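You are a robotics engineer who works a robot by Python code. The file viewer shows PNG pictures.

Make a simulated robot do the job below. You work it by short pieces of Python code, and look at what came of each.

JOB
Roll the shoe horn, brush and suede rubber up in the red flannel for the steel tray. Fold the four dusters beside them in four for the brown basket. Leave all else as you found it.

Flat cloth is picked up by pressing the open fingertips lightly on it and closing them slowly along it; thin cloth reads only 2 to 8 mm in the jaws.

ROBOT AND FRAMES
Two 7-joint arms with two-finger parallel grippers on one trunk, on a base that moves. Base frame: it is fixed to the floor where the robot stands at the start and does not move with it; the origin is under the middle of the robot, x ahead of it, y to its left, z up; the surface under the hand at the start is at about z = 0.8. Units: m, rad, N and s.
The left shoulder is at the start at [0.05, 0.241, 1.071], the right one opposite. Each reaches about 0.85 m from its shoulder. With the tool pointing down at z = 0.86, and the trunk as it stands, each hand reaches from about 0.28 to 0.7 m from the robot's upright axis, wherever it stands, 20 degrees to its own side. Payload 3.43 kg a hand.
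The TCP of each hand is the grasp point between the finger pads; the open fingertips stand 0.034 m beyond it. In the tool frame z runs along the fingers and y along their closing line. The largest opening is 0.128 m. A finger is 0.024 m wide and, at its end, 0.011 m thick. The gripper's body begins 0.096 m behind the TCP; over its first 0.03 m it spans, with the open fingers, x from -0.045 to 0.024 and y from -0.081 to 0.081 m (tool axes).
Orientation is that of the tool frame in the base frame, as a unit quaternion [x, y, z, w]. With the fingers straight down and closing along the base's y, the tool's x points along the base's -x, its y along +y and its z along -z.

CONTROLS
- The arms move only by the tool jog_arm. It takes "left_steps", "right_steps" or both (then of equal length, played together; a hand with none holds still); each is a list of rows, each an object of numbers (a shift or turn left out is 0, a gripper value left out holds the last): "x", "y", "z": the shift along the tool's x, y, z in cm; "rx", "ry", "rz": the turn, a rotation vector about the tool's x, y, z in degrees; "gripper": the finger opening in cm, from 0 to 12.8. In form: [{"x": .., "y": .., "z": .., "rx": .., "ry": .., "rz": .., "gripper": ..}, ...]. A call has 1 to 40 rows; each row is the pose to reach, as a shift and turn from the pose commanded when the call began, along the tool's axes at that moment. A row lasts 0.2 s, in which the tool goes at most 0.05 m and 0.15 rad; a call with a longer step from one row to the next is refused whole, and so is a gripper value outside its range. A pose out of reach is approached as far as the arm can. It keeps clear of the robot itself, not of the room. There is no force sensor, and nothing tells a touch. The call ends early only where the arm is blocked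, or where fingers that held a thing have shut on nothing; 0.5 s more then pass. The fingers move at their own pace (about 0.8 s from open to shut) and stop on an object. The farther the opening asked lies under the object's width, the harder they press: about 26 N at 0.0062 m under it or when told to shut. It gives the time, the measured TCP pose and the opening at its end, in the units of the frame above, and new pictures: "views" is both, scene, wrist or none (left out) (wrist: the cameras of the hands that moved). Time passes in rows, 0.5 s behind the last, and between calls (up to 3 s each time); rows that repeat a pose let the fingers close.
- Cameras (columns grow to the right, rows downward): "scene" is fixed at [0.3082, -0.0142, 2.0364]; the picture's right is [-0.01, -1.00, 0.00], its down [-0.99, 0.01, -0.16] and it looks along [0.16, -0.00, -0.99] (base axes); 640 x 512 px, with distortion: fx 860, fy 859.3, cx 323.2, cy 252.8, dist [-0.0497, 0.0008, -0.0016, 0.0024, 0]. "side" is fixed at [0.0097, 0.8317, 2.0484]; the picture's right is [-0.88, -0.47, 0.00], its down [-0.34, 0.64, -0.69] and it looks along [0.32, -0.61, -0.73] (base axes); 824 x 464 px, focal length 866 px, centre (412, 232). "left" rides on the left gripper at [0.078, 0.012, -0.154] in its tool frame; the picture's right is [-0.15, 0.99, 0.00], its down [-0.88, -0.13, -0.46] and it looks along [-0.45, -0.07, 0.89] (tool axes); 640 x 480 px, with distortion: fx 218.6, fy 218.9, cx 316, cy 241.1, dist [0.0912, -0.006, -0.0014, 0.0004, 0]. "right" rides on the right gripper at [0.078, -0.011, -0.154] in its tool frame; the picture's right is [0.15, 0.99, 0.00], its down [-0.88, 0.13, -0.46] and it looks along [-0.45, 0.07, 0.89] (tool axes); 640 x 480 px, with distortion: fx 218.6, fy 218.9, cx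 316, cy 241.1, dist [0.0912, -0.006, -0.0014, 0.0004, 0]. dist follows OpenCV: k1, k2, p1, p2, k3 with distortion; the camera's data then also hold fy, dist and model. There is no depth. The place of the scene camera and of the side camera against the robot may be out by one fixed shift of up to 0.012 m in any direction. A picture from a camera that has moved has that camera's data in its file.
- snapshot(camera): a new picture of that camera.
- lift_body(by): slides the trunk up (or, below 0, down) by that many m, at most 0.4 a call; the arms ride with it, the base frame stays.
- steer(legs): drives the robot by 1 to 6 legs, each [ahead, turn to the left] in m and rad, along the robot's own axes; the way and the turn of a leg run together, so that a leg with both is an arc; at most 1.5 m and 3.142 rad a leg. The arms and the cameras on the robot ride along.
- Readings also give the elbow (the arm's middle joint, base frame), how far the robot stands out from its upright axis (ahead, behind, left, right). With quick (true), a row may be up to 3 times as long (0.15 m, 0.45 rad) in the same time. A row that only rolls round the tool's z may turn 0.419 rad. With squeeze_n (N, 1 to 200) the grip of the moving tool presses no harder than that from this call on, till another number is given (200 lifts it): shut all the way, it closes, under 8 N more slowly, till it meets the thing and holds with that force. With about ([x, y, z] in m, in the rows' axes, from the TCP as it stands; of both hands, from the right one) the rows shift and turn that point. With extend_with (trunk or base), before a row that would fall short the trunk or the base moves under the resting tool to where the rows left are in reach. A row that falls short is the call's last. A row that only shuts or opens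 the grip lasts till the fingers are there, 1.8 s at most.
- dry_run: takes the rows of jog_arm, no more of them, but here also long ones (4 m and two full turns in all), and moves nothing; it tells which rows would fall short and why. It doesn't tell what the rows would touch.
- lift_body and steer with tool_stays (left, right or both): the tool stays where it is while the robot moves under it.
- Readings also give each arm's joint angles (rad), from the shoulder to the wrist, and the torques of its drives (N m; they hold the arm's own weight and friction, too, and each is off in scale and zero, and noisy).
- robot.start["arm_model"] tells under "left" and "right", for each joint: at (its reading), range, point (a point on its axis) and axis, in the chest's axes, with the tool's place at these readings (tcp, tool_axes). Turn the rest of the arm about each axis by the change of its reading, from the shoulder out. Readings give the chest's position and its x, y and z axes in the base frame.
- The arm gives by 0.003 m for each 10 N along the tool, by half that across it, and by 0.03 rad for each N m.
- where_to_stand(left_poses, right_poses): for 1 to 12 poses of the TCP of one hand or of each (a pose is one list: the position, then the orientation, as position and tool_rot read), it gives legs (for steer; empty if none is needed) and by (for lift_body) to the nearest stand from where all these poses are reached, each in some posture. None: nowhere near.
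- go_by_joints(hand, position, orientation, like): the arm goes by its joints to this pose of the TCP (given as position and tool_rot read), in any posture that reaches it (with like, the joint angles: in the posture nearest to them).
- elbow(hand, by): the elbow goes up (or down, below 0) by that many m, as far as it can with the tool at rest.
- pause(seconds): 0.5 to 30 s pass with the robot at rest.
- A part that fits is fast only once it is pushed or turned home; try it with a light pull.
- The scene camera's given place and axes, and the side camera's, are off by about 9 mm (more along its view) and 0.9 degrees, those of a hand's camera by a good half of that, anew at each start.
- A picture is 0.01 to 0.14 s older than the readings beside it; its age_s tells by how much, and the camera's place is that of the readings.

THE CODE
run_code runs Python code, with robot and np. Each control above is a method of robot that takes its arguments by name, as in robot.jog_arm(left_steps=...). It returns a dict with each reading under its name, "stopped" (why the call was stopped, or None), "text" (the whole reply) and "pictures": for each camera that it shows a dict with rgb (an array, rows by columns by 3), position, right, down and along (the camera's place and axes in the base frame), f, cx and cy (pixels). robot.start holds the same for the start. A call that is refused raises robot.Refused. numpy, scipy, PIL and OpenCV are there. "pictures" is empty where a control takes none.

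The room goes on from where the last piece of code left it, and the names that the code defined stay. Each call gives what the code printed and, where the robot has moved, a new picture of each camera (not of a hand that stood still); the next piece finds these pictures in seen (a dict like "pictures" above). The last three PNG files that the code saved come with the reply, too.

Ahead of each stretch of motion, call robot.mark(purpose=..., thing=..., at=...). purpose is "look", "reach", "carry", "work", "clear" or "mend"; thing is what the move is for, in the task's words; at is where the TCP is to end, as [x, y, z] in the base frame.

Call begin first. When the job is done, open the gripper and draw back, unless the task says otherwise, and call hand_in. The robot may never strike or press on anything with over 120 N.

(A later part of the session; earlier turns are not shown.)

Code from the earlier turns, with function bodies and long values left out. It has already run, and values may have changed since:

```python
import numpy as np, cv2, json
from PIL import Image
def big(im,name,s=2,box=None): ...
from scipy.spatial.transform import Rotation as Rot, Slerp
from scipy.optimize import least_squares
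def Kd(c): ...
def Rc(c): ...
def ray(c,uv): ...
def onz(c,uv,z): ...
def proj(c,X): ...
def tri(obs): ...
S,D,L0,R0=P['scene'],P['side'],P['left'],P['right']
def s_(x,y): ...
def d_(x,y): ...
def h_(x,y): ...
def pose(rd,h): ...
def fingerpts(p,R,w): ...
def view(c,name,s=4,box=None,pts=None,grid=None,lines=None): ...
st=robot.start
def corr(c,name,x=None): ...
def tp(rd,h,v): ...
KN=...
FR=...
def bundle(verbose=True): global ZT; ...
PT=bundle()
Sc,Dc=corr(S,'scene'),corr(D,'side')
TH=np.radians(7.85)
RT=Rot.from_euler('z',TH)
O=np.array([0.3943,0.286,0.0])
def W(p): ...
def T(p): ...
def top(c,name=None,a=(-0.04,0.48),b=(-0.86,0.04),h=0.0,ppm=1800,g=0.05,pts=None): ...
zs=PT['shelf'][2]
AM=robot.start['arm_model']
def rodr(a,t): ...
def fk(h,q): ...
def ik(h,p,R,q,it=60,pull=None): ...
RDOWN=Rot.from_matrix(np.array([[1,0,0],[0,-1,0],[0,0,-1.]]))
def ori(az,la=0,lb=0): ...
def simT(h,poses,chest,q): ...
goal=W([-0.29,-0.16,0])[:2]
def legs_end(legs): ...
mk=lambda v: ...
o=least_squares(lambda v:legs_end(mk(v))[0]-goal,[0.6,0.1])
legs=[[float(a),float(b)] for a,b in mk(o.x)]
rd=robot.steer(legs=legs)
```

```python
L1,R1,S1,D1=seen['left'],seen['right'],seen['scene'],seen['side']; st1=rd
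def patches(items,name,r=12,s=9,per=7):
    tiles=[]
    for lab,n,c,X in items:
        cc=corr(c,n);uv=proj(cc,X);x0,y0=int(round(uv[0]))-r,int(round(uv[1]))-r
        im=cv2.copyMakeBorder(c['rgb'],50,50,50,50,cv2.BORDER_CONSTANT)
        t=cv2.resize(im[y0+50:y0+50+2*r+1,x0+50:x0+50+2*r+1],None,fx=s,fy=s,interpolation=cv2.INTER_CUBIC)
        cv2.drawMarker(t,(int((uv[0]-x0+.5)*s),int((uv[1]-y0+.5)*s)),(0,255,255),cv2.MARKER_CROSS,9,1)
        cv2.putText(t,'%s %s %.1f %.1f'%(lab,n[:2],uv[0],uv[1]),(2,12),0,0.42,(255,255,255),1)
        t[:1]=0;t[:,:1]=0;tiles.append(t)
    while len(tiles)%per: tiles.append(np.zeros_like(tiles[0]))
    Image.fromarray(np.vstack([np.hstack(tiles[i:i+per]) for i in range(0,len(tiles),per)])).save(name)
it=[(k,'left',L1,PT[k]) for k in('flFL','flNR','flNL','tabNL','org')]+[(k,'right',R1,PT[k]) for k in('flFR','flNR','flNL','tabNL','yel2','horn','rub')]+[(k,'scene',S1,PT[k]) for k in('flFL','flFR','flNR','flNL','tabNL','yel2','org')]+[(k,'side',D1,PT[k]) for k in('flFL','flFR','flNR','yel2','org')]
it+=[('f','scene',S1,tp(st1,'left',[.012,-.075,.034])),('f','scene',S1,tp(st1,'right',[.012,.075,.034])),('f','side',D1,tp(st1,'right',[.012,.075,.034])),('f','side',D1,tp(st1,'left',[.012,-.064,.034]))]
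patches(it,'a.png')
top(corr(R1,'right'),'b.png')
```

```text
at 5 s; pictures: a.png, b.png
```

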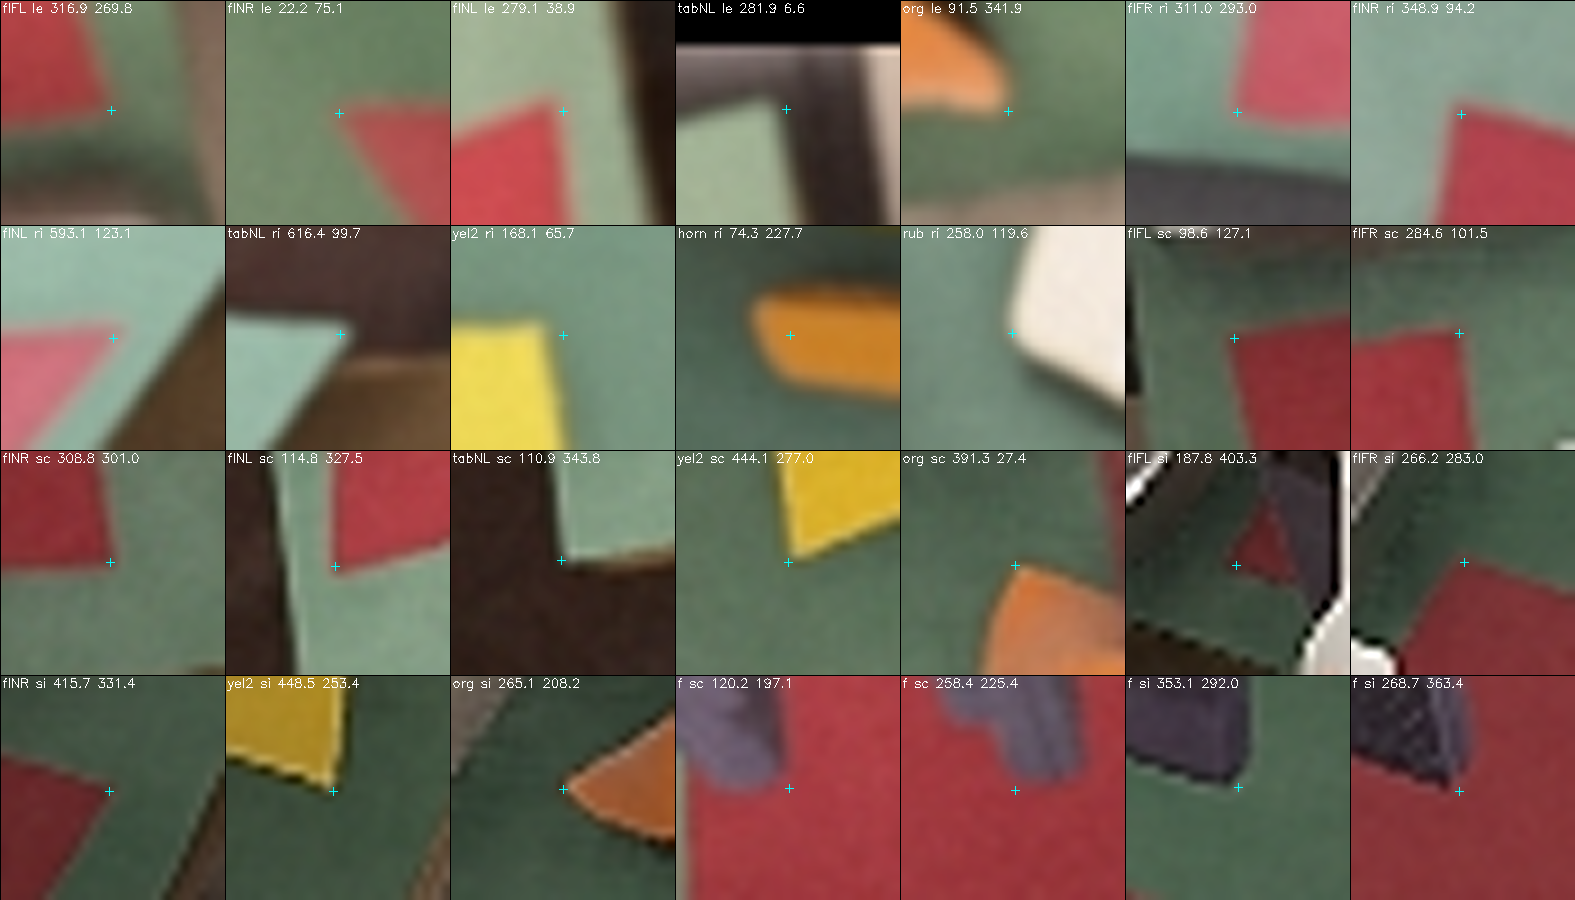

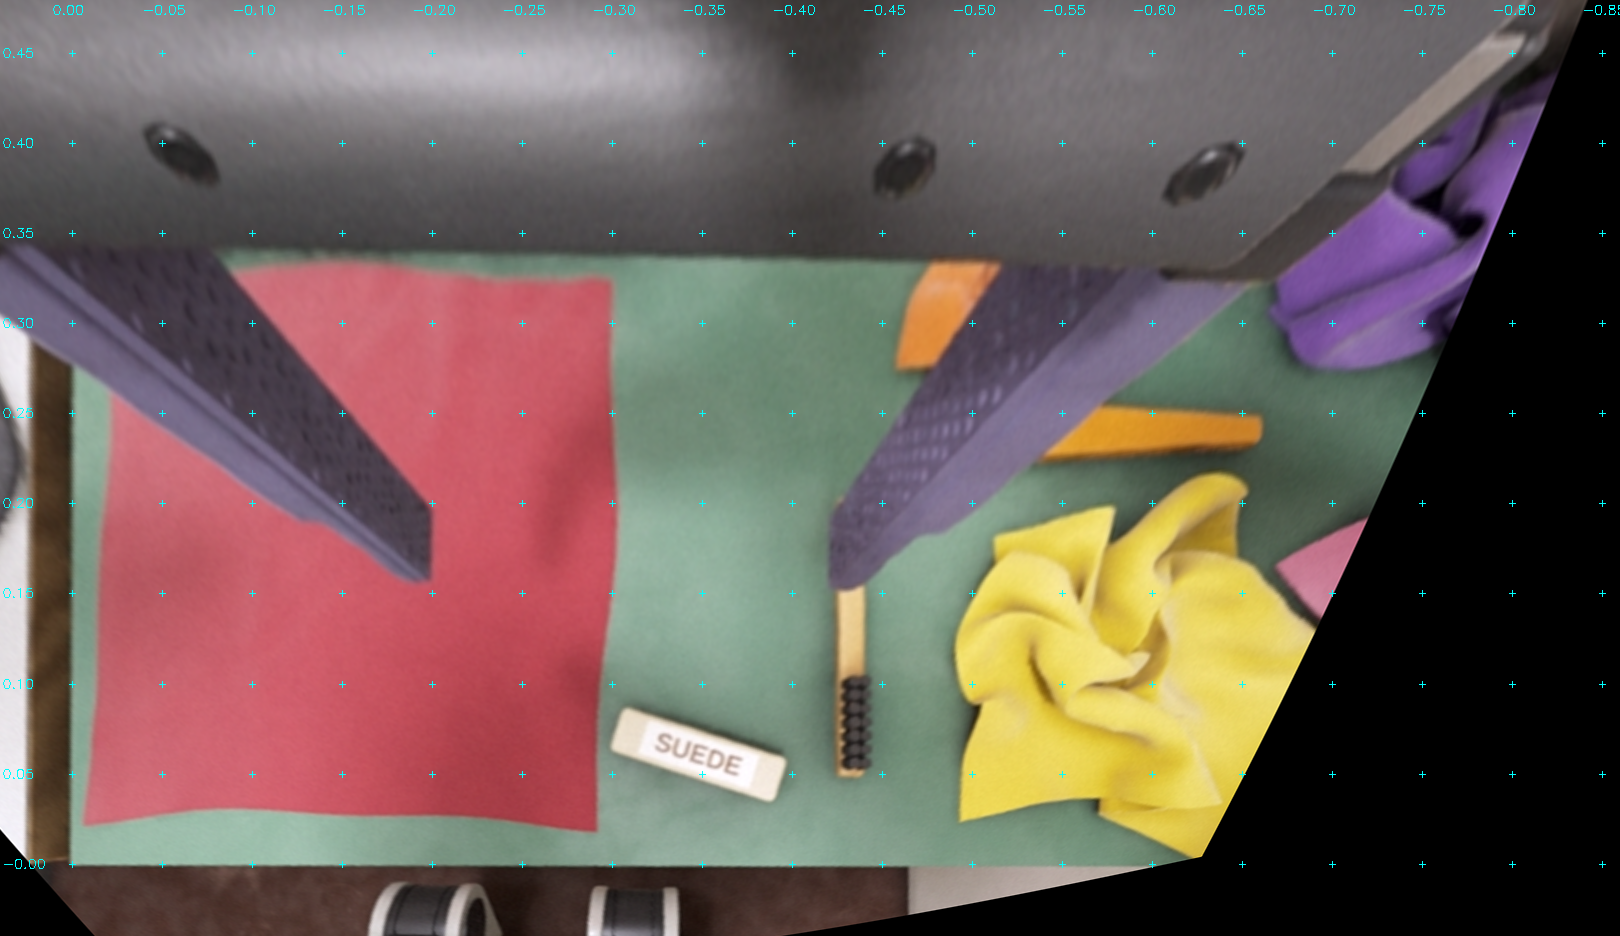

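```python
offs=[(3,0),(-3,-6),(-6,-14),(-12,-14),(-1,-3),(-7,0),(-6,-13),(14,-13),(14,-11),(-20,-11),(-29,0),(-6,3),(-7,-3),(1,-5),(7,3),(-3,9),(5,5),(7,0),(0,-2),None,(1,-3),(3,0),(2,-3),(-2,0),(-3,-2),(-1,-5),(-1,0),(-7,0)]
for (k,n,c,X),o in zip(it,offs):
    if o is None: continue
    uv=proj(corr(c,n),X)+np.array(o)/9
    if k=='f': KN.append((n,c,X,uv,1.))
    elif not any(m==n and n in('scene','side') for m,_,_ in FR[k][1]): FR[k][1].append((n,c,uv))
PT=bundle()
for k,v in PT.items(): print(k,T(v))

# ---------- motion helpers (table frame; a key pose is (TCP, rotation, opening)) ----------
from scipy.interpolate import PchipInterpolator
TIP=0.034
CMD={};GR={'left':0.128,'right':0.128};LAST={'rd':rd}
def meas(h,rd=None):
    p,R=pose(rd or LAST['rd'],h); return T(p),RT.inv()*R
def sync(h): CMD[h]=meas(h)
sync('left');sync('right')
def tcp(tip,R): return np.array(tip,float)-R.apply([0,0,TIP])
def tipof(h): p,R=CMD[h]; return p+R.apply([0,0,TIP])
def K(tip,R=None,g=None,n=None,v=None): return dict(tip=np.array(tip,float),R=R,g=g,n=n,v=v)
def fill(h,keys):
    ks=[dict(tip=tipof(h),R=CMD[h][1],g=GR[h],n=0,v=None)]
    for k in keys:
        k=dict(k)
        if k['R'] is None: k['R']=ks[-1]['R']
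        if k['g'] is None: k['g']=ks[-1]['g']
        if k['n'] is None:
            a=ks[-1]; d=max(np.linalg.norm(k['tip']-a['tip']),np.linalg.norm(tcp(k['tip'],k['R'])-tcp(a['tip'],a['R']))); r=(k['R']*a['R'].inv()).magnitude()
            k['n']=int(max(1,np.ceil(d/(k['v'] or 0.036)-1e-6),np.ceil(r/0.135-1e-6)))
        ks.append(k)
    return ks
def sample(ks):
    t=np.cumsum([k['n'] for k in ks]); f=PchipInterpolator(t,np.array([k['tip'] for k in ks])); sl=Slerp(t,Rot.concatenate([k['R'] for k in ks]))
    return [(tcp(f(i),sl(i)),sl(i),float(np.interp(i,t,[k['g'] for k in ks]))) for i in range(1,t[-1]+1)]
def plan(left=None,right=None,lock=False):
    ks={h:fill(h,k) for h,k in(('left',left),('right',right)) if k}
    for _ in range(30):
        if lock and len(ks)==2:
            for a,b in zip(ks['left'],ks['right']): a['n']=b['n']=max(a['n'],b['n'])
        pl={h:sample(k) for h,k in ks.items()};ok=True
        for h in pl:
            t=np.cumsum([k['n'] for k in ks[h]]);prev=CMD[h];bad=set()
            for i,(p,R,g) in enumerate(pl[h]):
                if np.linalg.norm(p-prev[0])>0.049 or (R*prev[1].inv()).magnitude()>0.148: bad.add(int(np.searchsorted(t,i+1)))
                prev=(p,R)
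            for j in bad: ks[h][j]['n']+=1;ok=False
        if ok: break
    n=max(len(v) for v in pl.values())
    for h in pl: pl[h]+=[pl[h][-1]]*(n-len(pl[h]))
    return pl
def rows(h,seq):
    p0,R0_=CMD[h];out=[]
    for p,R,g in seq:
        d=R0_.inv().apply(p-p0)*100; r=(R0_.inv()*R).as_rotvec(degrees=True)
        out.append(dict(x=float(d[0]),y=float(d[1]),z=float(d[2]),rx=float(r[0]),ry=float(r[1]),rz=float(r[2]),gripper=float(np.clip(g*100,0,12.8))))
    return out
def boxd(X,lo,hi): return np.linalg.norm(np.maximum(np.maximum(np.array(lo)-X,X-np.array(hi)),0),axis=-1)
OBS={'shelf':([0.204,-0.81,0.32],[0.45,-0.44,0.337]),'bracket':([0.30,-0.485,0.23],[0.45,-0.455,0.33]),'bracket2':([0.30,-0.79,0.23],[0.45,-0.76,0.33]),'back':([0.445,-2,-1],[2,2,2]),'wall':([-2,-2,-1],[2,-0.816,2]),
'table':([0,-0.816,-0.03],[0.445,0,0]),'white':([0,0.02,-0.03],[0.445,1,0.04]),'tray':([0.337,-0.335,0],[0.44,-0.008,0.027]),
'bkF':([0.22,-0.79,0.33],[0.228,-0.458,0.402]),'bkL':([0.22,-0.466,0.33],[0.425,-0.458,0.402]),'bkB':([0.417,-0.79,0.33],[0.425,-0.458,0.402]),'bkR':([0.22,-0.79,0.33],[0.425,-0.782,0.402])}
def handspheres(h,p,R,g):
    s=1 if h=='left' else -1; L=[]
    for x in(-0.034,0.013):
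        for y in np.linspace(-0.054,0.054,5):
            for z in(-0.107,-0.135): L.append((x,y,z,0.012))
    for y in(1,-1):
        for z in(-0.10,-0.08,-0.05,-0.02): L.append((0,y*(g/2+0.008),z,0.013))
    L+=[(0.082,0.012*s,-0.158,0.025),(0.05,0.006*s,-0.175,0.015),(0,0,-0.165,0.045),(0,0,-0.2,0.045),(0,0,-0.236,0.056)]
    L=np.array(L);return p+R.apply(L[:,:3]),L[:,3]
def chestT(rd=None):
    rd=rd or LAST['rd']; return T(rd['chest position']),RT.inv()*Rot.from_matrix(np.array(rd['chest axes']).T)
def check(pl,dry=True,thr=0.03):
    cp,cR=chestT();SP={}
    for h,seq in pl.items():
        q=np.array(LAST['rd'][h+'_joint angles']);mn={};emax=0;SP[h]=[];lim=9
        for i,(p,R,g) in enumerate(seq):
            q,e=ik(h,cR.inv().apply(p-cp),(cR.inv()*R).as_matrix(),q);emax=max(emax,e)
            m=np.minimum(q-AM[h]['RG'][:,0],AM[h]['RG'][:,1]-q)
            if m.min()<lim: lim=m.min();lj=(int(m.argmin())+1,i)
            Ps=cp+cR.apply(fk(h,q)[2]);X,r=handspheres(h,p,R,g);nh=len(X)
            X=np.r_[X,np.linspace(Ps[3],Ps[5],6)[:-1],np.linspace(Ps[1],Ps[3],4)[1:-1]];r=np.r_[r,[0.065,0.05,0.045,0.04,0.04],[0.055]*2];SP[h].append((X,r))
            for k,(lo,hi) in OBS.items():
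                d=boxd(X,lo,hi)-r
                if d.min()<mn.get(k,(thr,))[0]: mn[k]=(round(float(d.min()),3),i,'hand%d'%d.argmin() if d.argmin()<nh else 'arm')
        print(h,len(seq),'rows; ikerr %.3f'%emax,'lim %.2f'%lim,lj,'q',q.round(2),'near:',mn)
    n=len(next(iter(pl.values())))
    for h in('left','right'):
        if h not in SP:
            Ps=cp+cR.apply(fk(h,np.array(LAST['rd'][h+'_joint angles']))[2]);X,r=handspheres(h,*CMD[h],GR[h])
            SP[h]=[(np.r_[X,np.linspace(Ps[3],Ps[5],6)[:-1]],np.r_[r,[0.065,0.05,0.045,0.04,0.04]])]*n
    d=[(np.linalg.norm(a[0][:,None]-b[0][None],axis=2)-a[1][:,None]-b[1][None]).min() for a,b in zip(SP['left'],SP['right'])]
    print('hands apart %.3f at row %d'%(min(d),np.argmin(d)))
    if dry: print(robot.dry_run(**{h+'_steps':rows(h,s[:40]) for h,s in pl.items()})['text'])
def mark(purpose,thing,p): robot.mark(purpose=purpose,thing=thing,at=[round(float(v),3) for v in W(p)])
def go(pl,purpose=None,thing=None,lead=None,**kw):
    if purpose: mark(purpose,thing,pl[lead or list(pl)[-1]][-1][0])
    n=len(next(iter(pl.values())))
    for i in range(0,n,40):
        rd=robot.jog_arm(**{h+'_steps':rows(h,s[i:i+40]) for h,s in pl.items()},**kw);LAST['rd']=rd
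        for h,s in pl.items():
            p,R,g=s[i:i+40][-1];CMD[h]=(p,R);GR[h]=g
        if rd['stopped']:
            print('STOPPED',rd['text'])
            for h in pl: sync(h)
            raise RuntimeError('stopped')
    for h in pl:
        p,R=meas(h);print(h,'t=%.1f tip'%rd['time'],p+R.apply([0,0,TIP]),'off mm',((p-CMD[h][0])*1000).round(1),'rot %.1f'%np.degrees((R*CMD[h][1].inv()).magnitude()),'grip',rd[h+'_grip_width'],'elbow',T(rd[h+'_elbow']).round(2),'q',np.round(rd[h+'_joint angles'],2),'tq',rd[h+'_joint torques'])
    return rd
def snap(n): return corr(robot.snapshot(camera=n)['pictures'][n],n)
print(chestT()[0],tipof('left'),tipof('right'))
a=top(corr(S1,'scene'),None,(0.02,0.30),(-0.68,-0.28),0.008,3000,0.02)
Image.fromarray(a).save('a.png')
view(corr(R1,'right'),'b.png',6,(60,85,345,295));
```

```text
rms 0.4826214652755627 max 2.0427145749957734 ZT 0.7968716155284326 +- 0.0013323076925664174
{'scene': array([ 0.0051,  0.0015,  0.0088, -0.0078, -0.0004, -0.006 ]), 'side': array([-0.0005, -0.0001,  0.0031, -0.0019,  0.004 ,  0.0012]), 'left': array([-0.0022, -0.0056,  0.0031, -0.0019,  0.006 ,  0.0032]), 'right': array([-0.0006,  0.0032,  0.0061,  0.0106,  0.001 ,  0.0031])}
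flFL [0.7183 0.3129 0.7989]
flFR [0.7543 0.0332 0.7986]
flNR [0.4526 0.     0.7985]
flNL [0.4171 0.2796 0.799 ]
tabNL [0.3943 0.2847 0.7972]
yel [ 0.4816 -0.3408  0.7989]
yel2 [ 0.4852 -0.1961  0.7991]
pink [ 0.51   -0.3639  0.7959]
horn [ 0.715  -0.3229  0.8064]
rub [ 0.505  -0.0943  0.8163]
shelf [ 0.6554 -0.1229  1.1321]
org [ 0.87   -0.1293  0.8   ]
flFL [ 0.3246 -0.0176  0.0021]
flFR [ 0.3221 -0.2996  0.0018]
flNR [ 0.0187 -0.2913  0.0016]
flNL [ 0.0217 -0.0095  0.0021]
tabNL [-0.0002 -0.0013  0.0004]
yel [ 0.0009 -0.6328  0.002 ]
yel2 [ 0.0242 -0.49    0.0022]
pink [ 0.0258 -0.6596 -0.001 ]
horn [ 0.2346 -0.647   0.0096]
rub [ 0.0578 -0.3919  0.0194]
shelf [ 0.2028 -0.4407  0.3352]
org [ 0.4145 -0.4764  0.0031]
[-0.2906 -0.1635  0.2738] [0.1881 0.0082 0.1404] [ 0.1227 -0.3155  0.1297]
at 5 s; pictures: a.png, b.png
```

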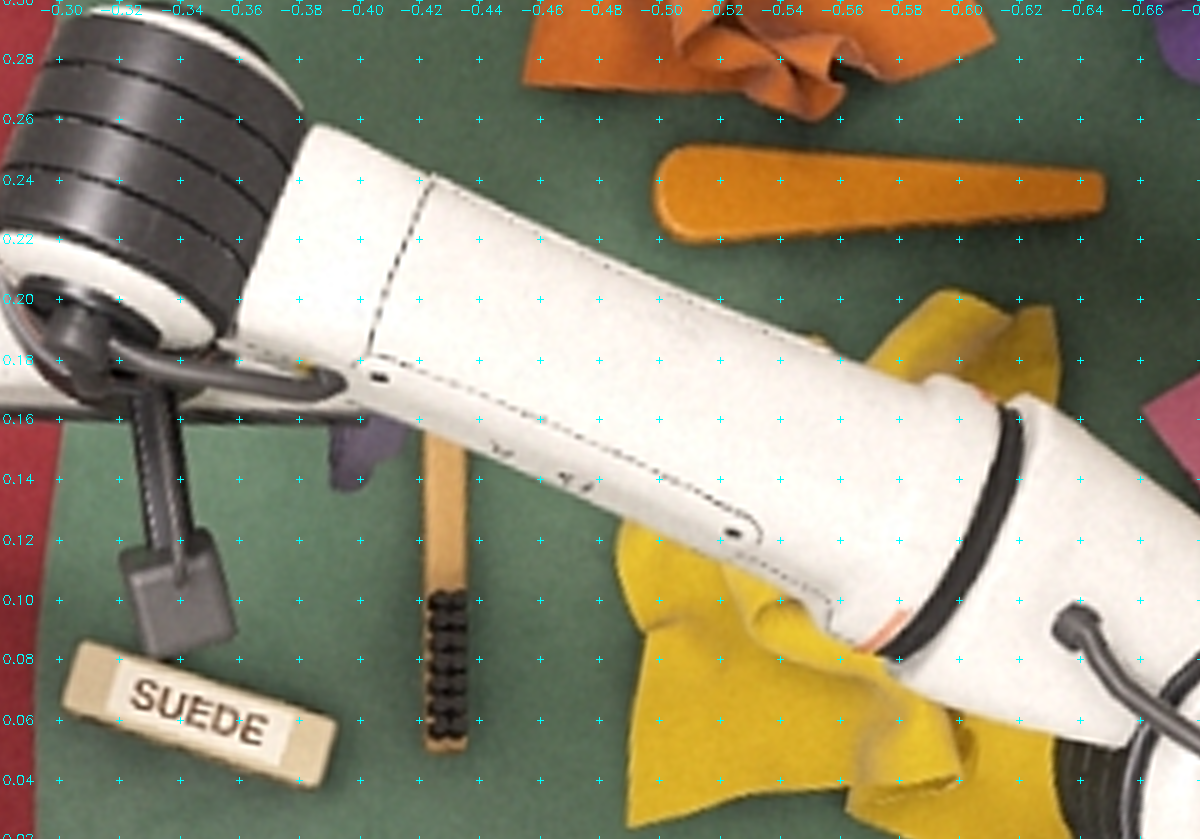

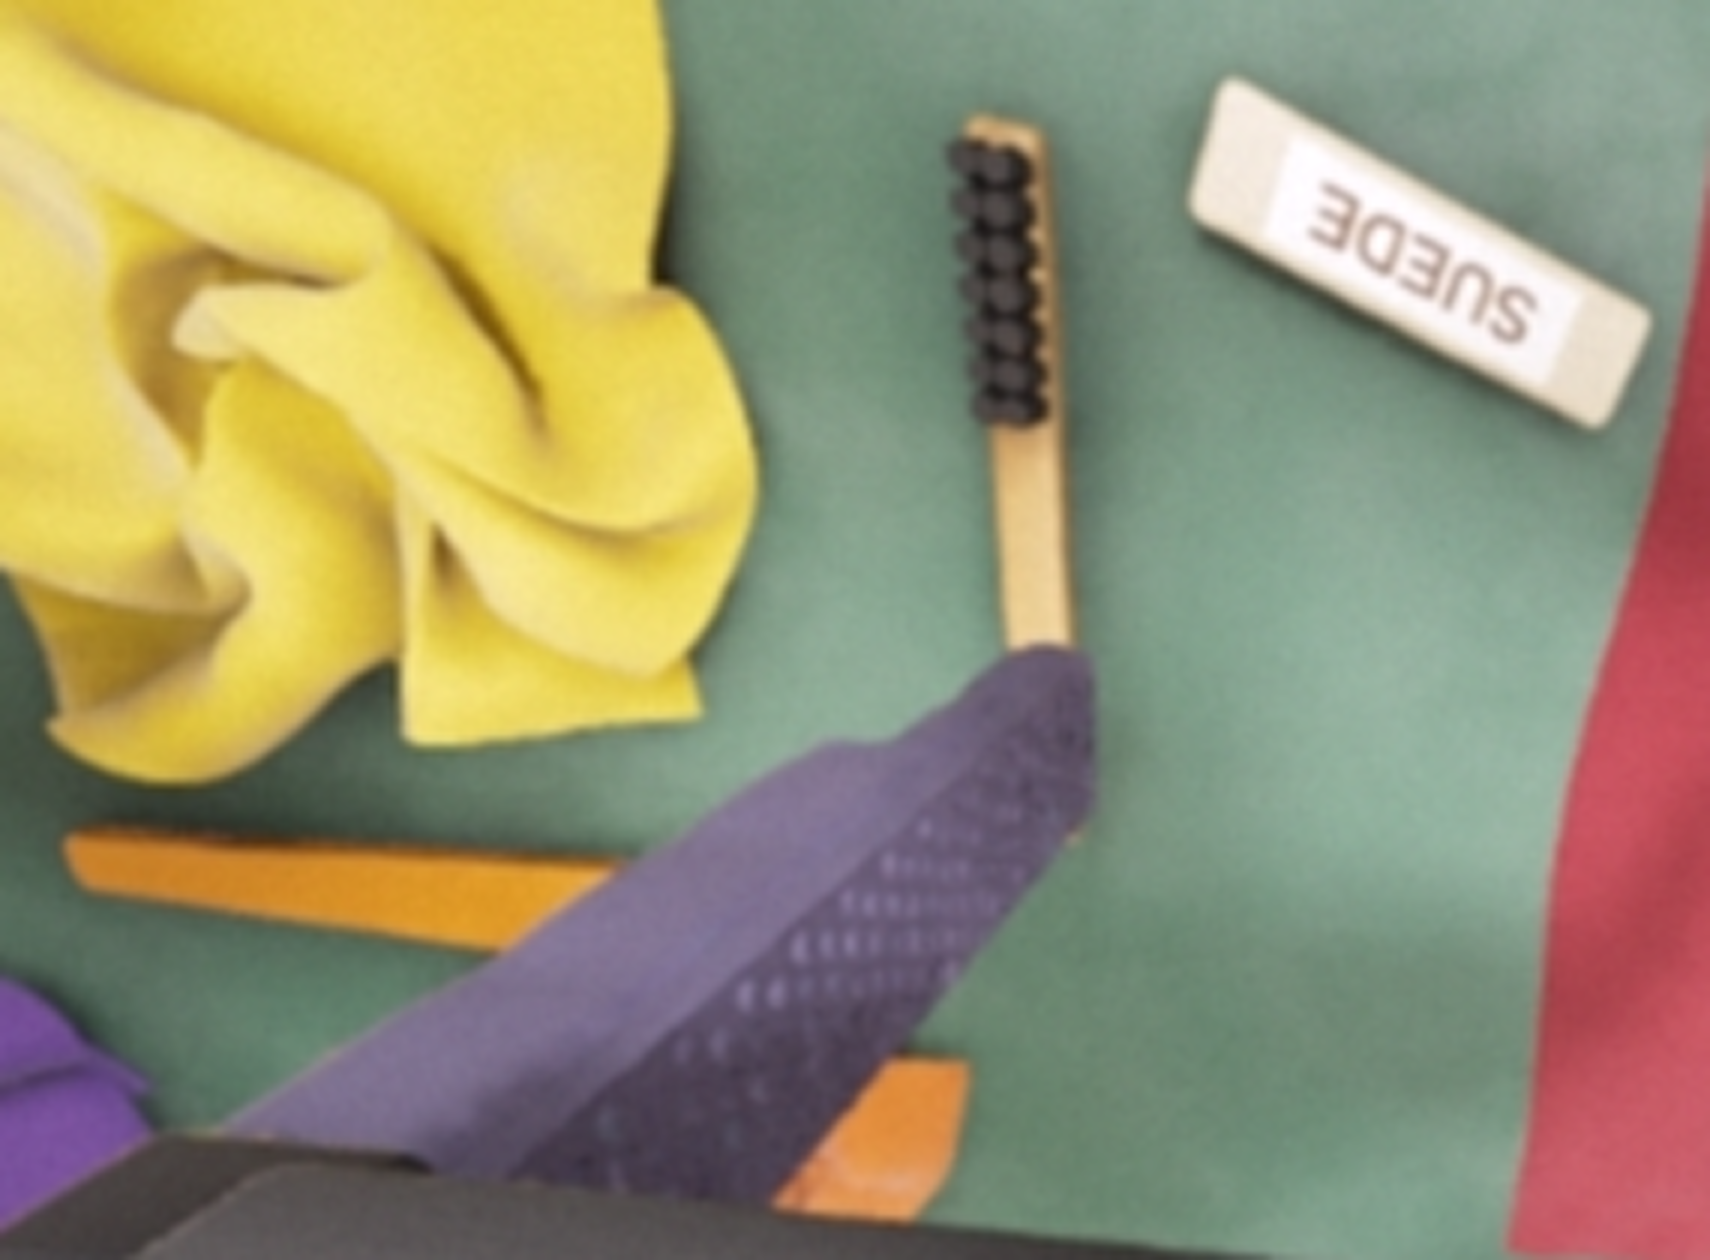

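```python
pl=plan(right=[K((0.17,-0.41,0.085),ori(130,-10,-20),0.08),K((0.225,-0.495,0.05),ori(92,-14,-38),0.048),K((0.2345,-0.518,0.028),ori(90,-5,-39),0.048)])
check(pl,thr=0.05)
```

```text
right 15 rows; ikerr 0.000 lim 0.37 (6, 0) q [ 1.53  1.07 -1.64  1.09 -0.85  1.42 -1.68] near: {'shelf': (-0.006, 10, 'hand32'), 'bkF': (0.013, 9, 'hand32'), 'bkL': (0.033, 4, 'hand32')}
hands apart 0.181 at row 0
every row is in reach
at 5 s; pictures: scene, side
```

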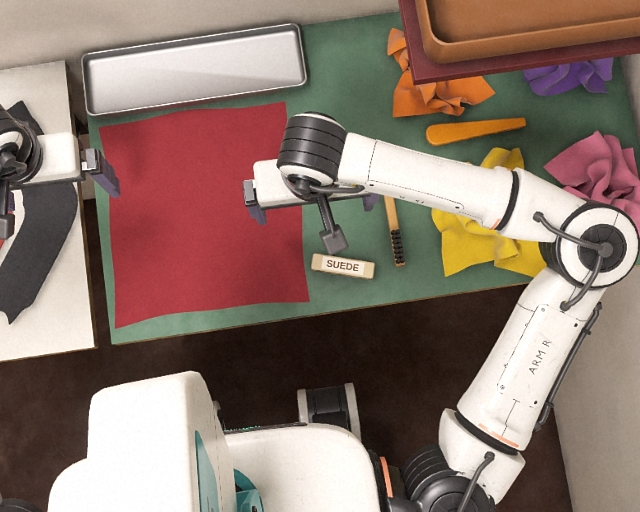

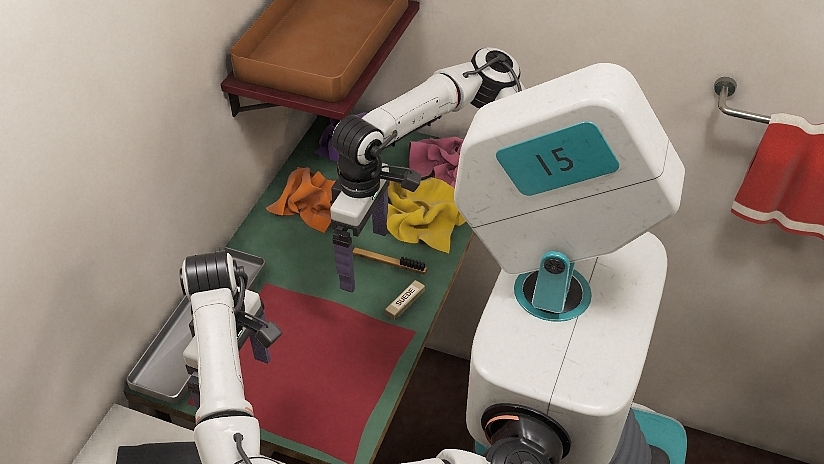

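```python
pl=plan(right=[K((0.165,-0.40,0.07),ori(135,-14,-20),0.08),K((0.22,-0.485,0.036),ori(95,-20,-39),0.048),K((0.2345,-0.518,0.026),ori(90,-6,-41),0.048)])
check(pl,thr=0.05,dry=False)
def clear(pl,keys=('shelf','wall','back','bracket','bracket2')):
    m=9
    for h,seq in pl.items():
        for p,R,g in seq:
            X,r=handspheres(h,p,R,g)
            for k in keys: m=min(m,(boxd(X,*OBS[k])-r).min())
    return m
print(clear(pl))
if clear(pl)>0.025:
    rd=go(pl,'reach','shoe horn',squeeze_n=20)
    c=snap('right'); top(c,'a.png',(0.16,0.32),(-0.68,-0.44),0.009,5000,0.02)
```

```text
right 16 rows; ikerr 0.000 lim 0.38 (6, 0) q [ 1.52  1.07 -1.64  1.08 -0.81  1.41 -1.73] near: {'shelf': (0.027, 9, 'hand32'), 'bkF': (0.046, 15, 'hand32'), 'table': (0.05, 14, 'hand27')}
hands apart 0.180 at row 0
0.026855390293091995
right t=8.7 tip [ 0.2347 -0.5182  0.0262] off mm [ 0.3 -0.2  0.2] rot 0.3 grip 0.0481 elbow [-0.08 -0.67  0.26] q [ 1.51  1.07 -1.63  1.07 -0.82  1.42 -1.73] tq [11.9, -1.1, 4.65, -1.06, 0.51, -0.01, 0.16]
at 9 s; pictures: scene, right, side, a.png
```

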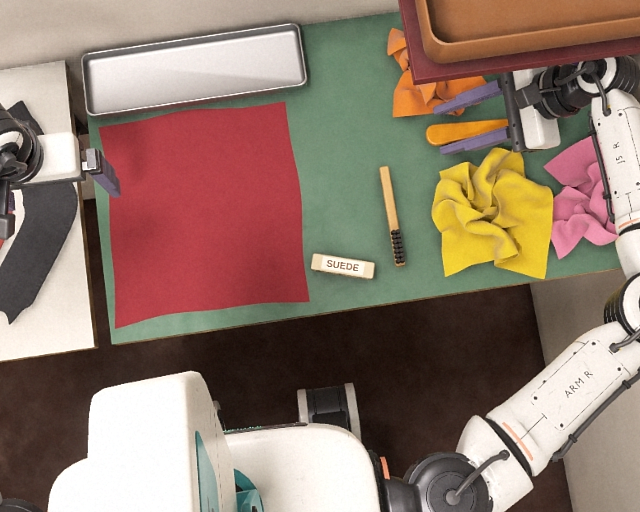

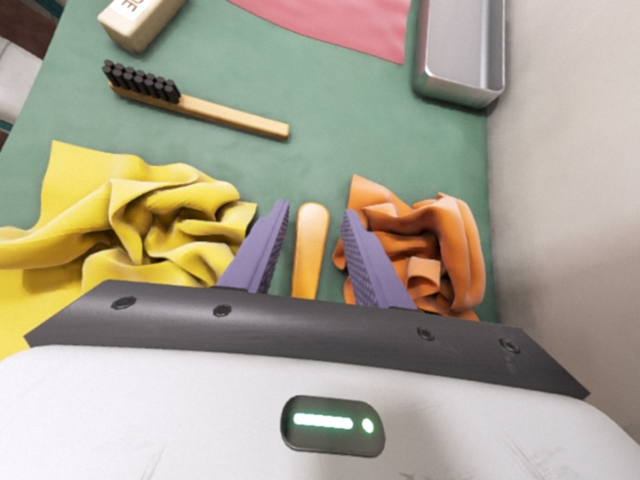

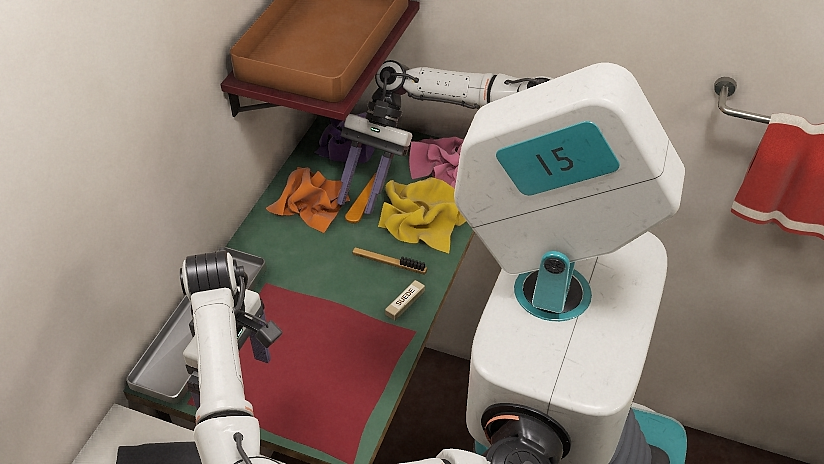

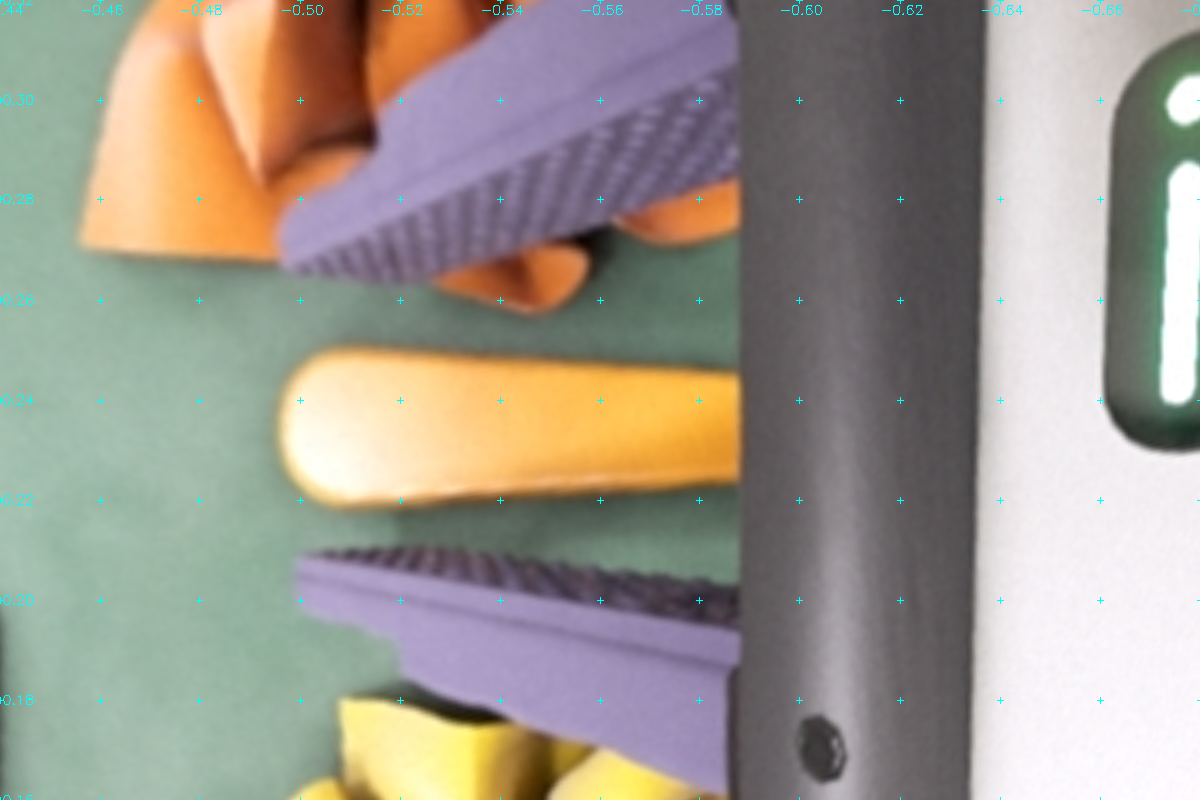

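```python
R2=seen['right']; st2=rd
Sc,Dc=corr(S,'scene'),corr(D,'side')
PT['orgNL']=onz(Sc,s_(982,293),ZT+0.002); PT['yelFL']=onz(Sc,s_(1098,430),ZT+0.002)
it=[(k,'right',R2,PT[k]) for k in('flFR','yel2','orgNL','yelFL')]+[('orgNL','right',R1,PT['orgNL']),('yelFL','right',R1,PT['yelFL']),('orgNL','scene',S1,PT['orgNL']),('orgNL','side',D1,PT['orgNL']),('orgNL','left',L1,PT['orgNL']),('yelFL','scene',S,PT['yelFL']),('yelFL','side',D,PT['yelFL'])]
it+=[('f','right',R2,tp(st2,'right',[.012,s*.024,.034])) for s in(1,-1)]
patches(it,'a.png')
view(corr(R2,'right'),'b.png',3.2,(0,0,500,350));
```

```text
at 9 s; pictures: a.png, b.png
```

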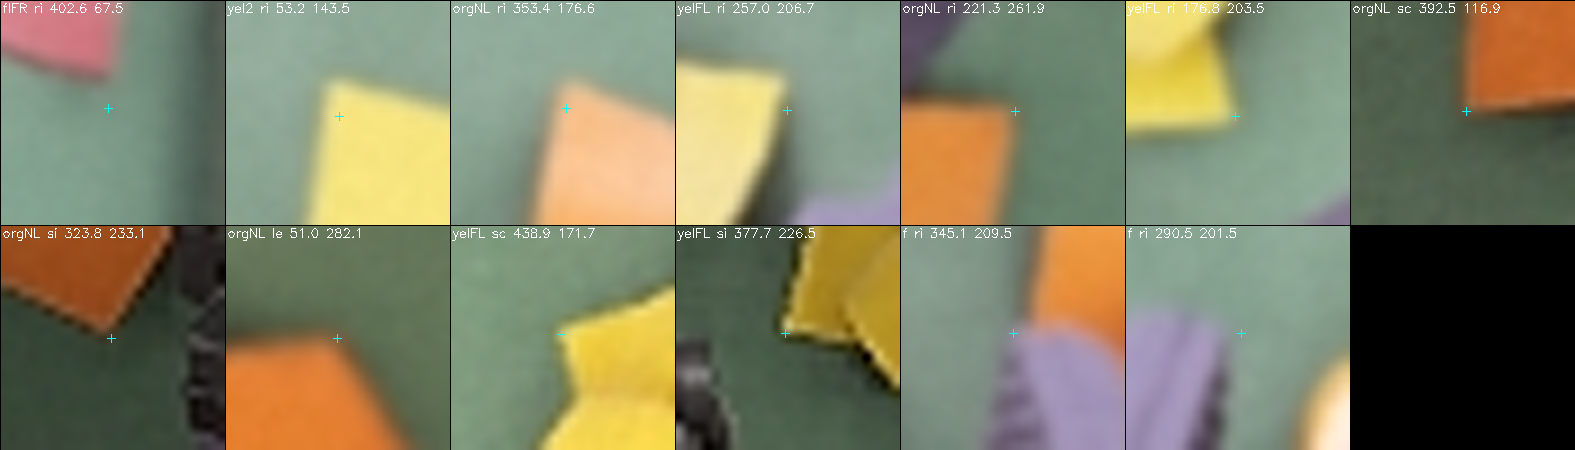

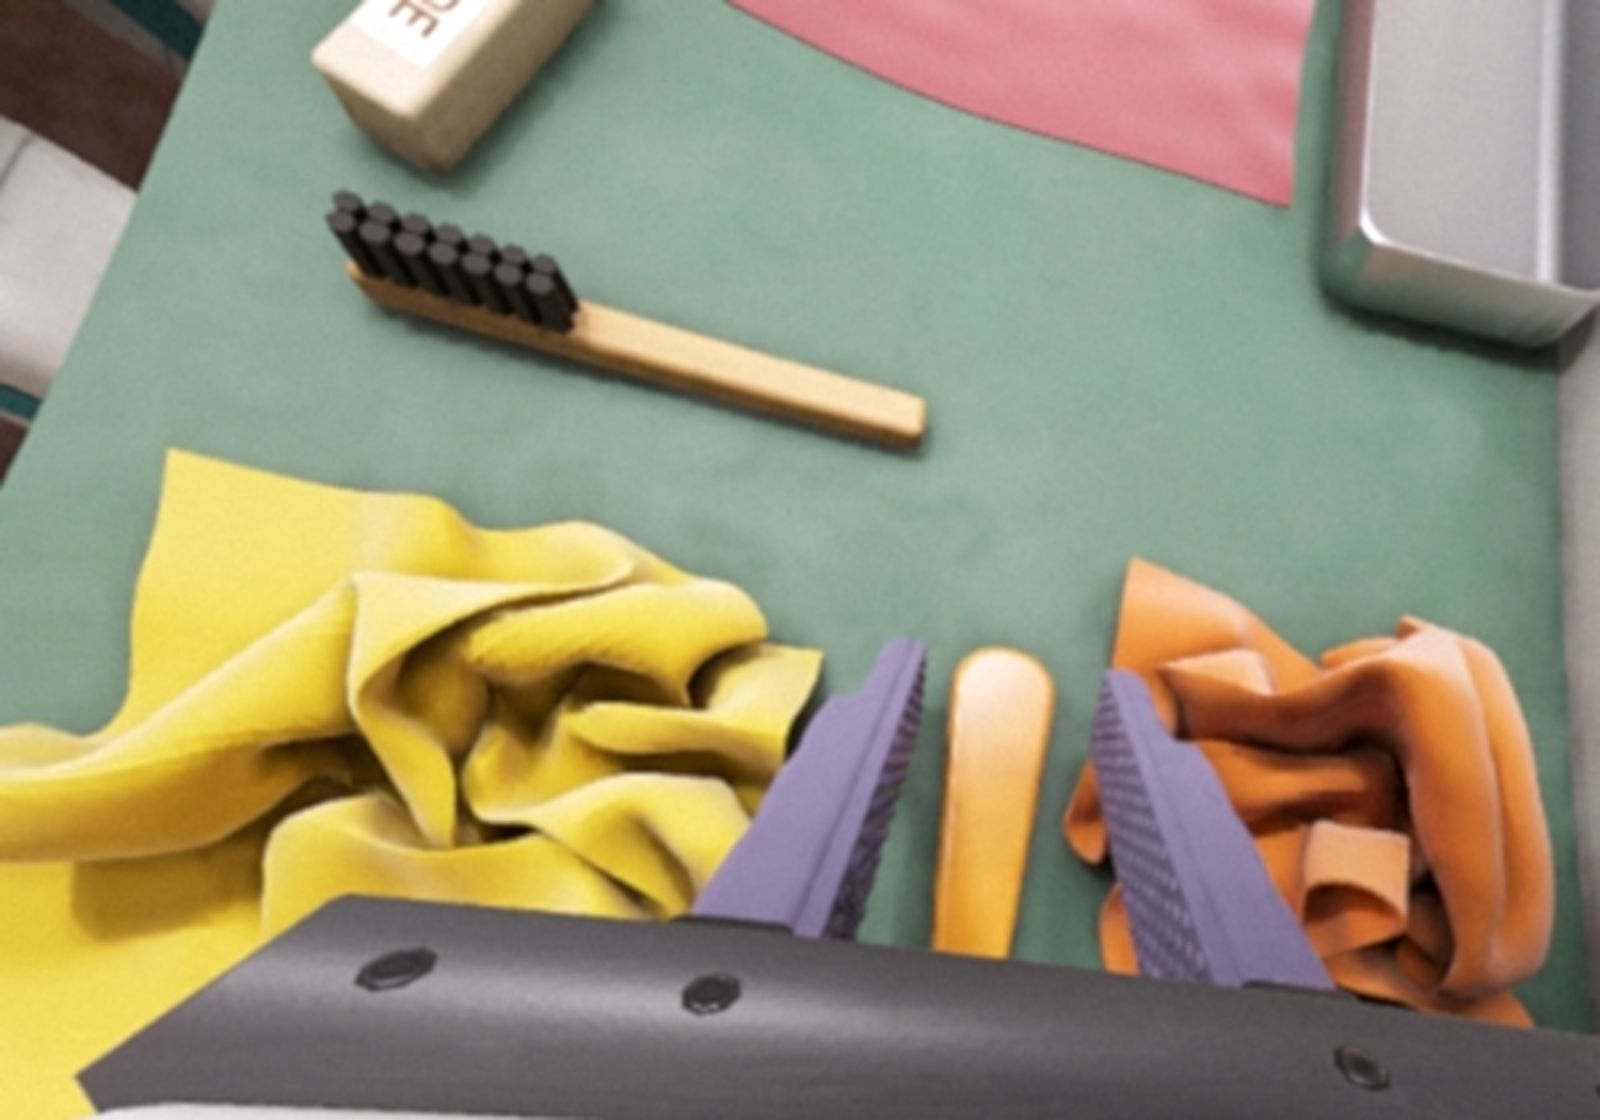

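```python
offs=[(2,-28),(-9,-39),(-2,-32),(0,-34),(-1,-7),(0,9),(0,2),(-2,-4),(-1,-6),(-2,-5),(-4,-1),(4,-8),(-11,-12)]
FR['orgNL']=(0.001,[]);FR['yelFL']=(None,[])
for (k,n,c,X),o in zip(it,offs):
    uv=proj(corr(c,n),X)+np.array(o)/9
    if k=='f': KN.append((n,c,X,uv,1.5))
    else: FR[k][1].append((n,c,uv))
for k in FR:
    if FR[k][0]==0.002: FR[k]=(0.0012,FR[k][1])
ZT0=ZT; PT=bundle(); ZTnew=ZT; ZT=ZT0
print(ZTnew-ZT0)
top(corr(R2,'right'),'a.png',(0.02,0.32),(-0.62,-0.28),0.008+ZTnew-ZT0,3500,0.02);
```

```text
rms 0.5095129911932007 max 1.892950081584649 ZT 0.7992055967139879 +- 0.0010221726806167255
{'scene': array([ 0.0074,  0.0017,  0.0105, -0.0081,  0.002 , -0.0054]), 'side': array([ 0.0001,  0.0005,  0.0045, -0.0023,  0.0046,  0.0014]), 'left': array([-0.0022, -0.0055,  0.0024, -0.0016,  0.0057,  0.0042]), 'right': array([-0.0006,  0.0036,  0.0057,  0.0114, -0.0005,  0.0032])}
flFL [0.7175 0.313  0.8004]
flFR [0.7535 0.0342 0.8006]
flNR [0.4529 0.0005 0.7998]
flNL [0.4171 0.2795 0.8005]
tabNL [0.3944 0.2845 0.799 ]
yel [ 0.4817 -0.3394  0.8004]
yel2 [ 0.4855 -0.1946  0.801 ]
pink [ 0.5099 -0.3622  0.7979]
horn [ 0.7145 -0.321   0.8083]
rub [ 0.5051 -0.0937  0.8175]
shelf [ 0.6552 -0.1226  1.1321]
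org [ 0.8691 -0.128   0.8016]
orgNL [ 0.7265 -0.1258  0.8007]
yelFL [ 0.6422 -0.1915  0.8022]
0.0023339811855553894
at 9 s; pictures: a.png
```

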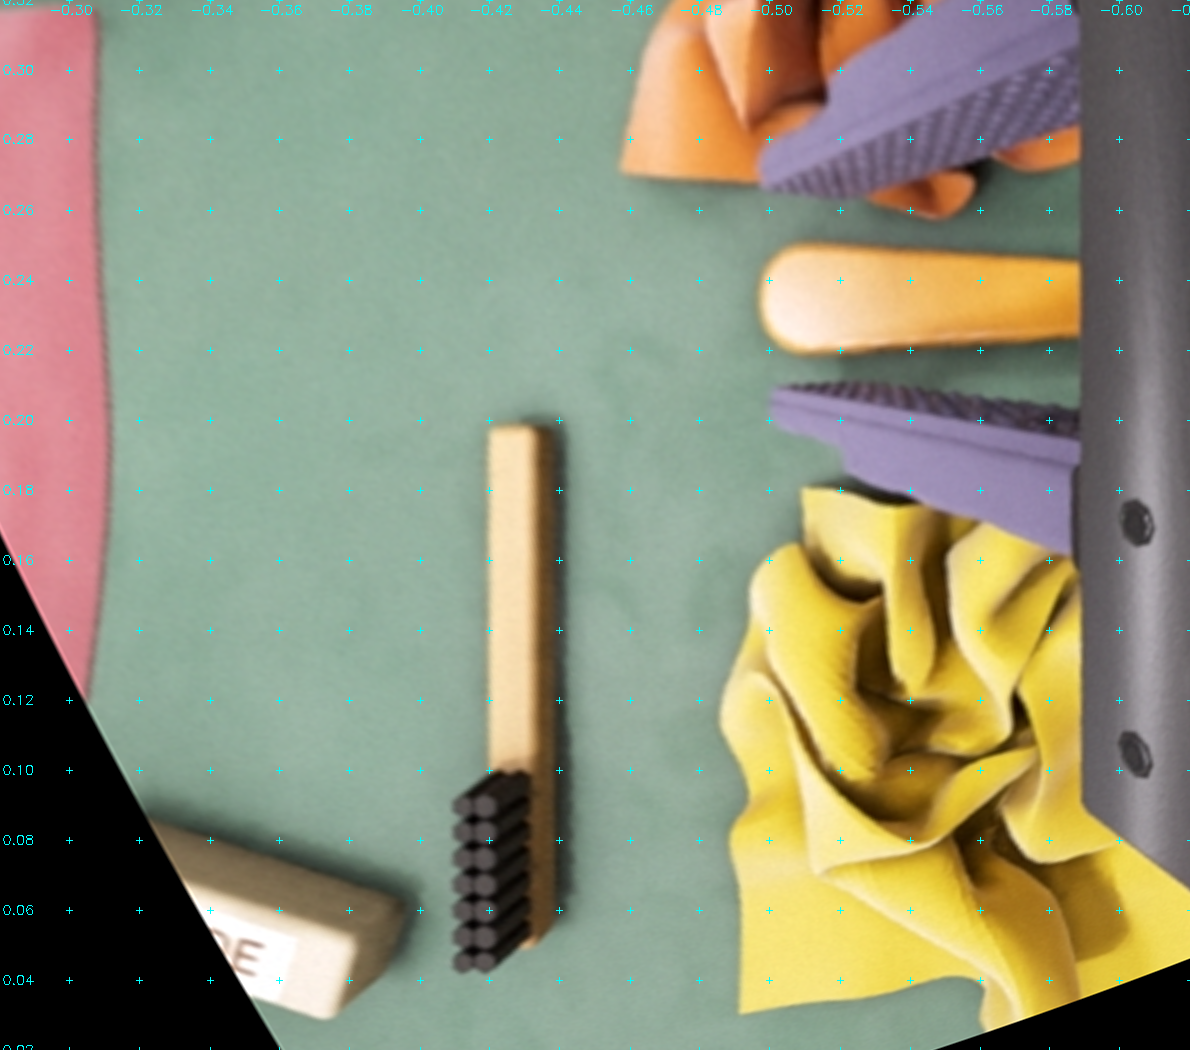

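```python
def setZT(z):
    global ZT
    for h in CMD: CMD[h]=(CMD[h][0]+[0,0,ZT-z],CMD[h][1])
    ZT=z
setZT(0.7997)
Rg=ori(90,0,-39)
pl=plan(right=[K((0.2348,-0.520,0.0085),Rg,0.046,n=2),K((0.2348,-0.520,0.0085),Rg,0.046,n=1),K((0.2348,-0.520,0.0085),Rg,0.0,n=1)])
check(pl,dry=False)
rd=go(pl,'reach','shoe horn')
```

```text
right 4 rows; ikerr 0.000 lim 0.51 (6, 1) q [ 1.51  0.98 -1.66  0.95 -0.84  1.5  -1.69] near: {}
hands apart 0.477 at row 1
right t=10.9 tip [ 0.2345 -0.52    0.0084] off mm [-0.3 -0.1 -0.1] rot 0.2 grip 0.014 elbow [-0.06 -0.66  0.26] q [ 1.5   0.98 -1.65  0.96 -0.84  1.5  -1.69] tq [12.03, -0.72, 4.67, -1.47, 0.61, 0.24, 0.1]
at 11 s; pictures: scene, right, side
```

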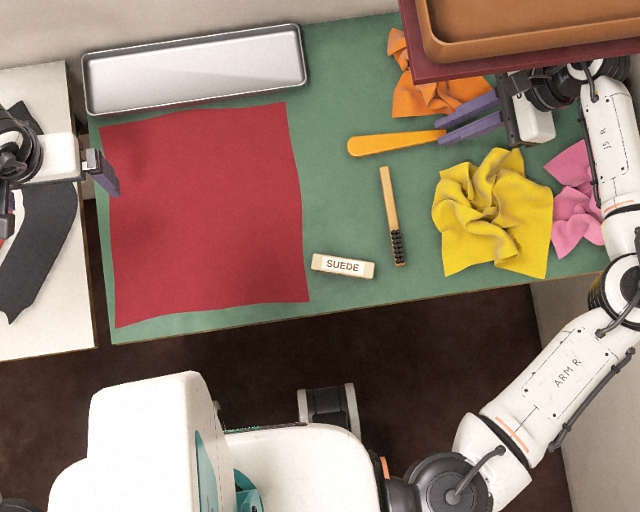

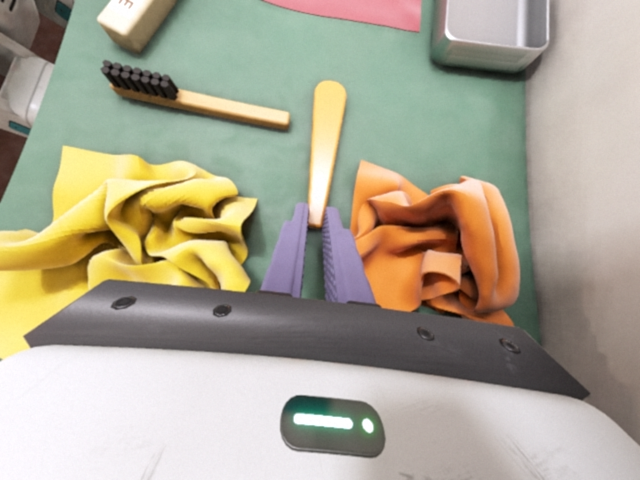

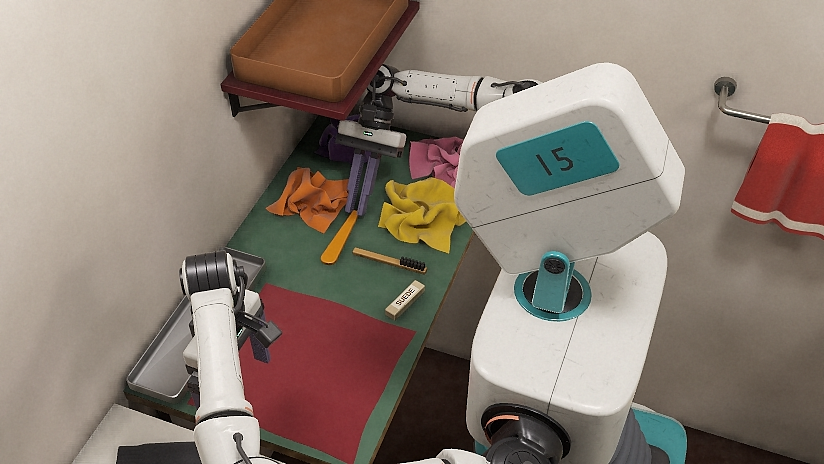

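```python
r=robot.snapshot(camera='right'); print(r['text'])
c=corr(r['pictures']['right'],'right')
view(c,'a.png',6,(230,60,410,260));
a=top(snap('scene'),'b.png',(0.12,0.32),(-0.62,-0.32),0.008,4500,0.02)
view(snap('side'),'c.png',8,(300,170,420,290));
```

```text
taken
at 11 s; pictures: a.png, b.png, c.png
```

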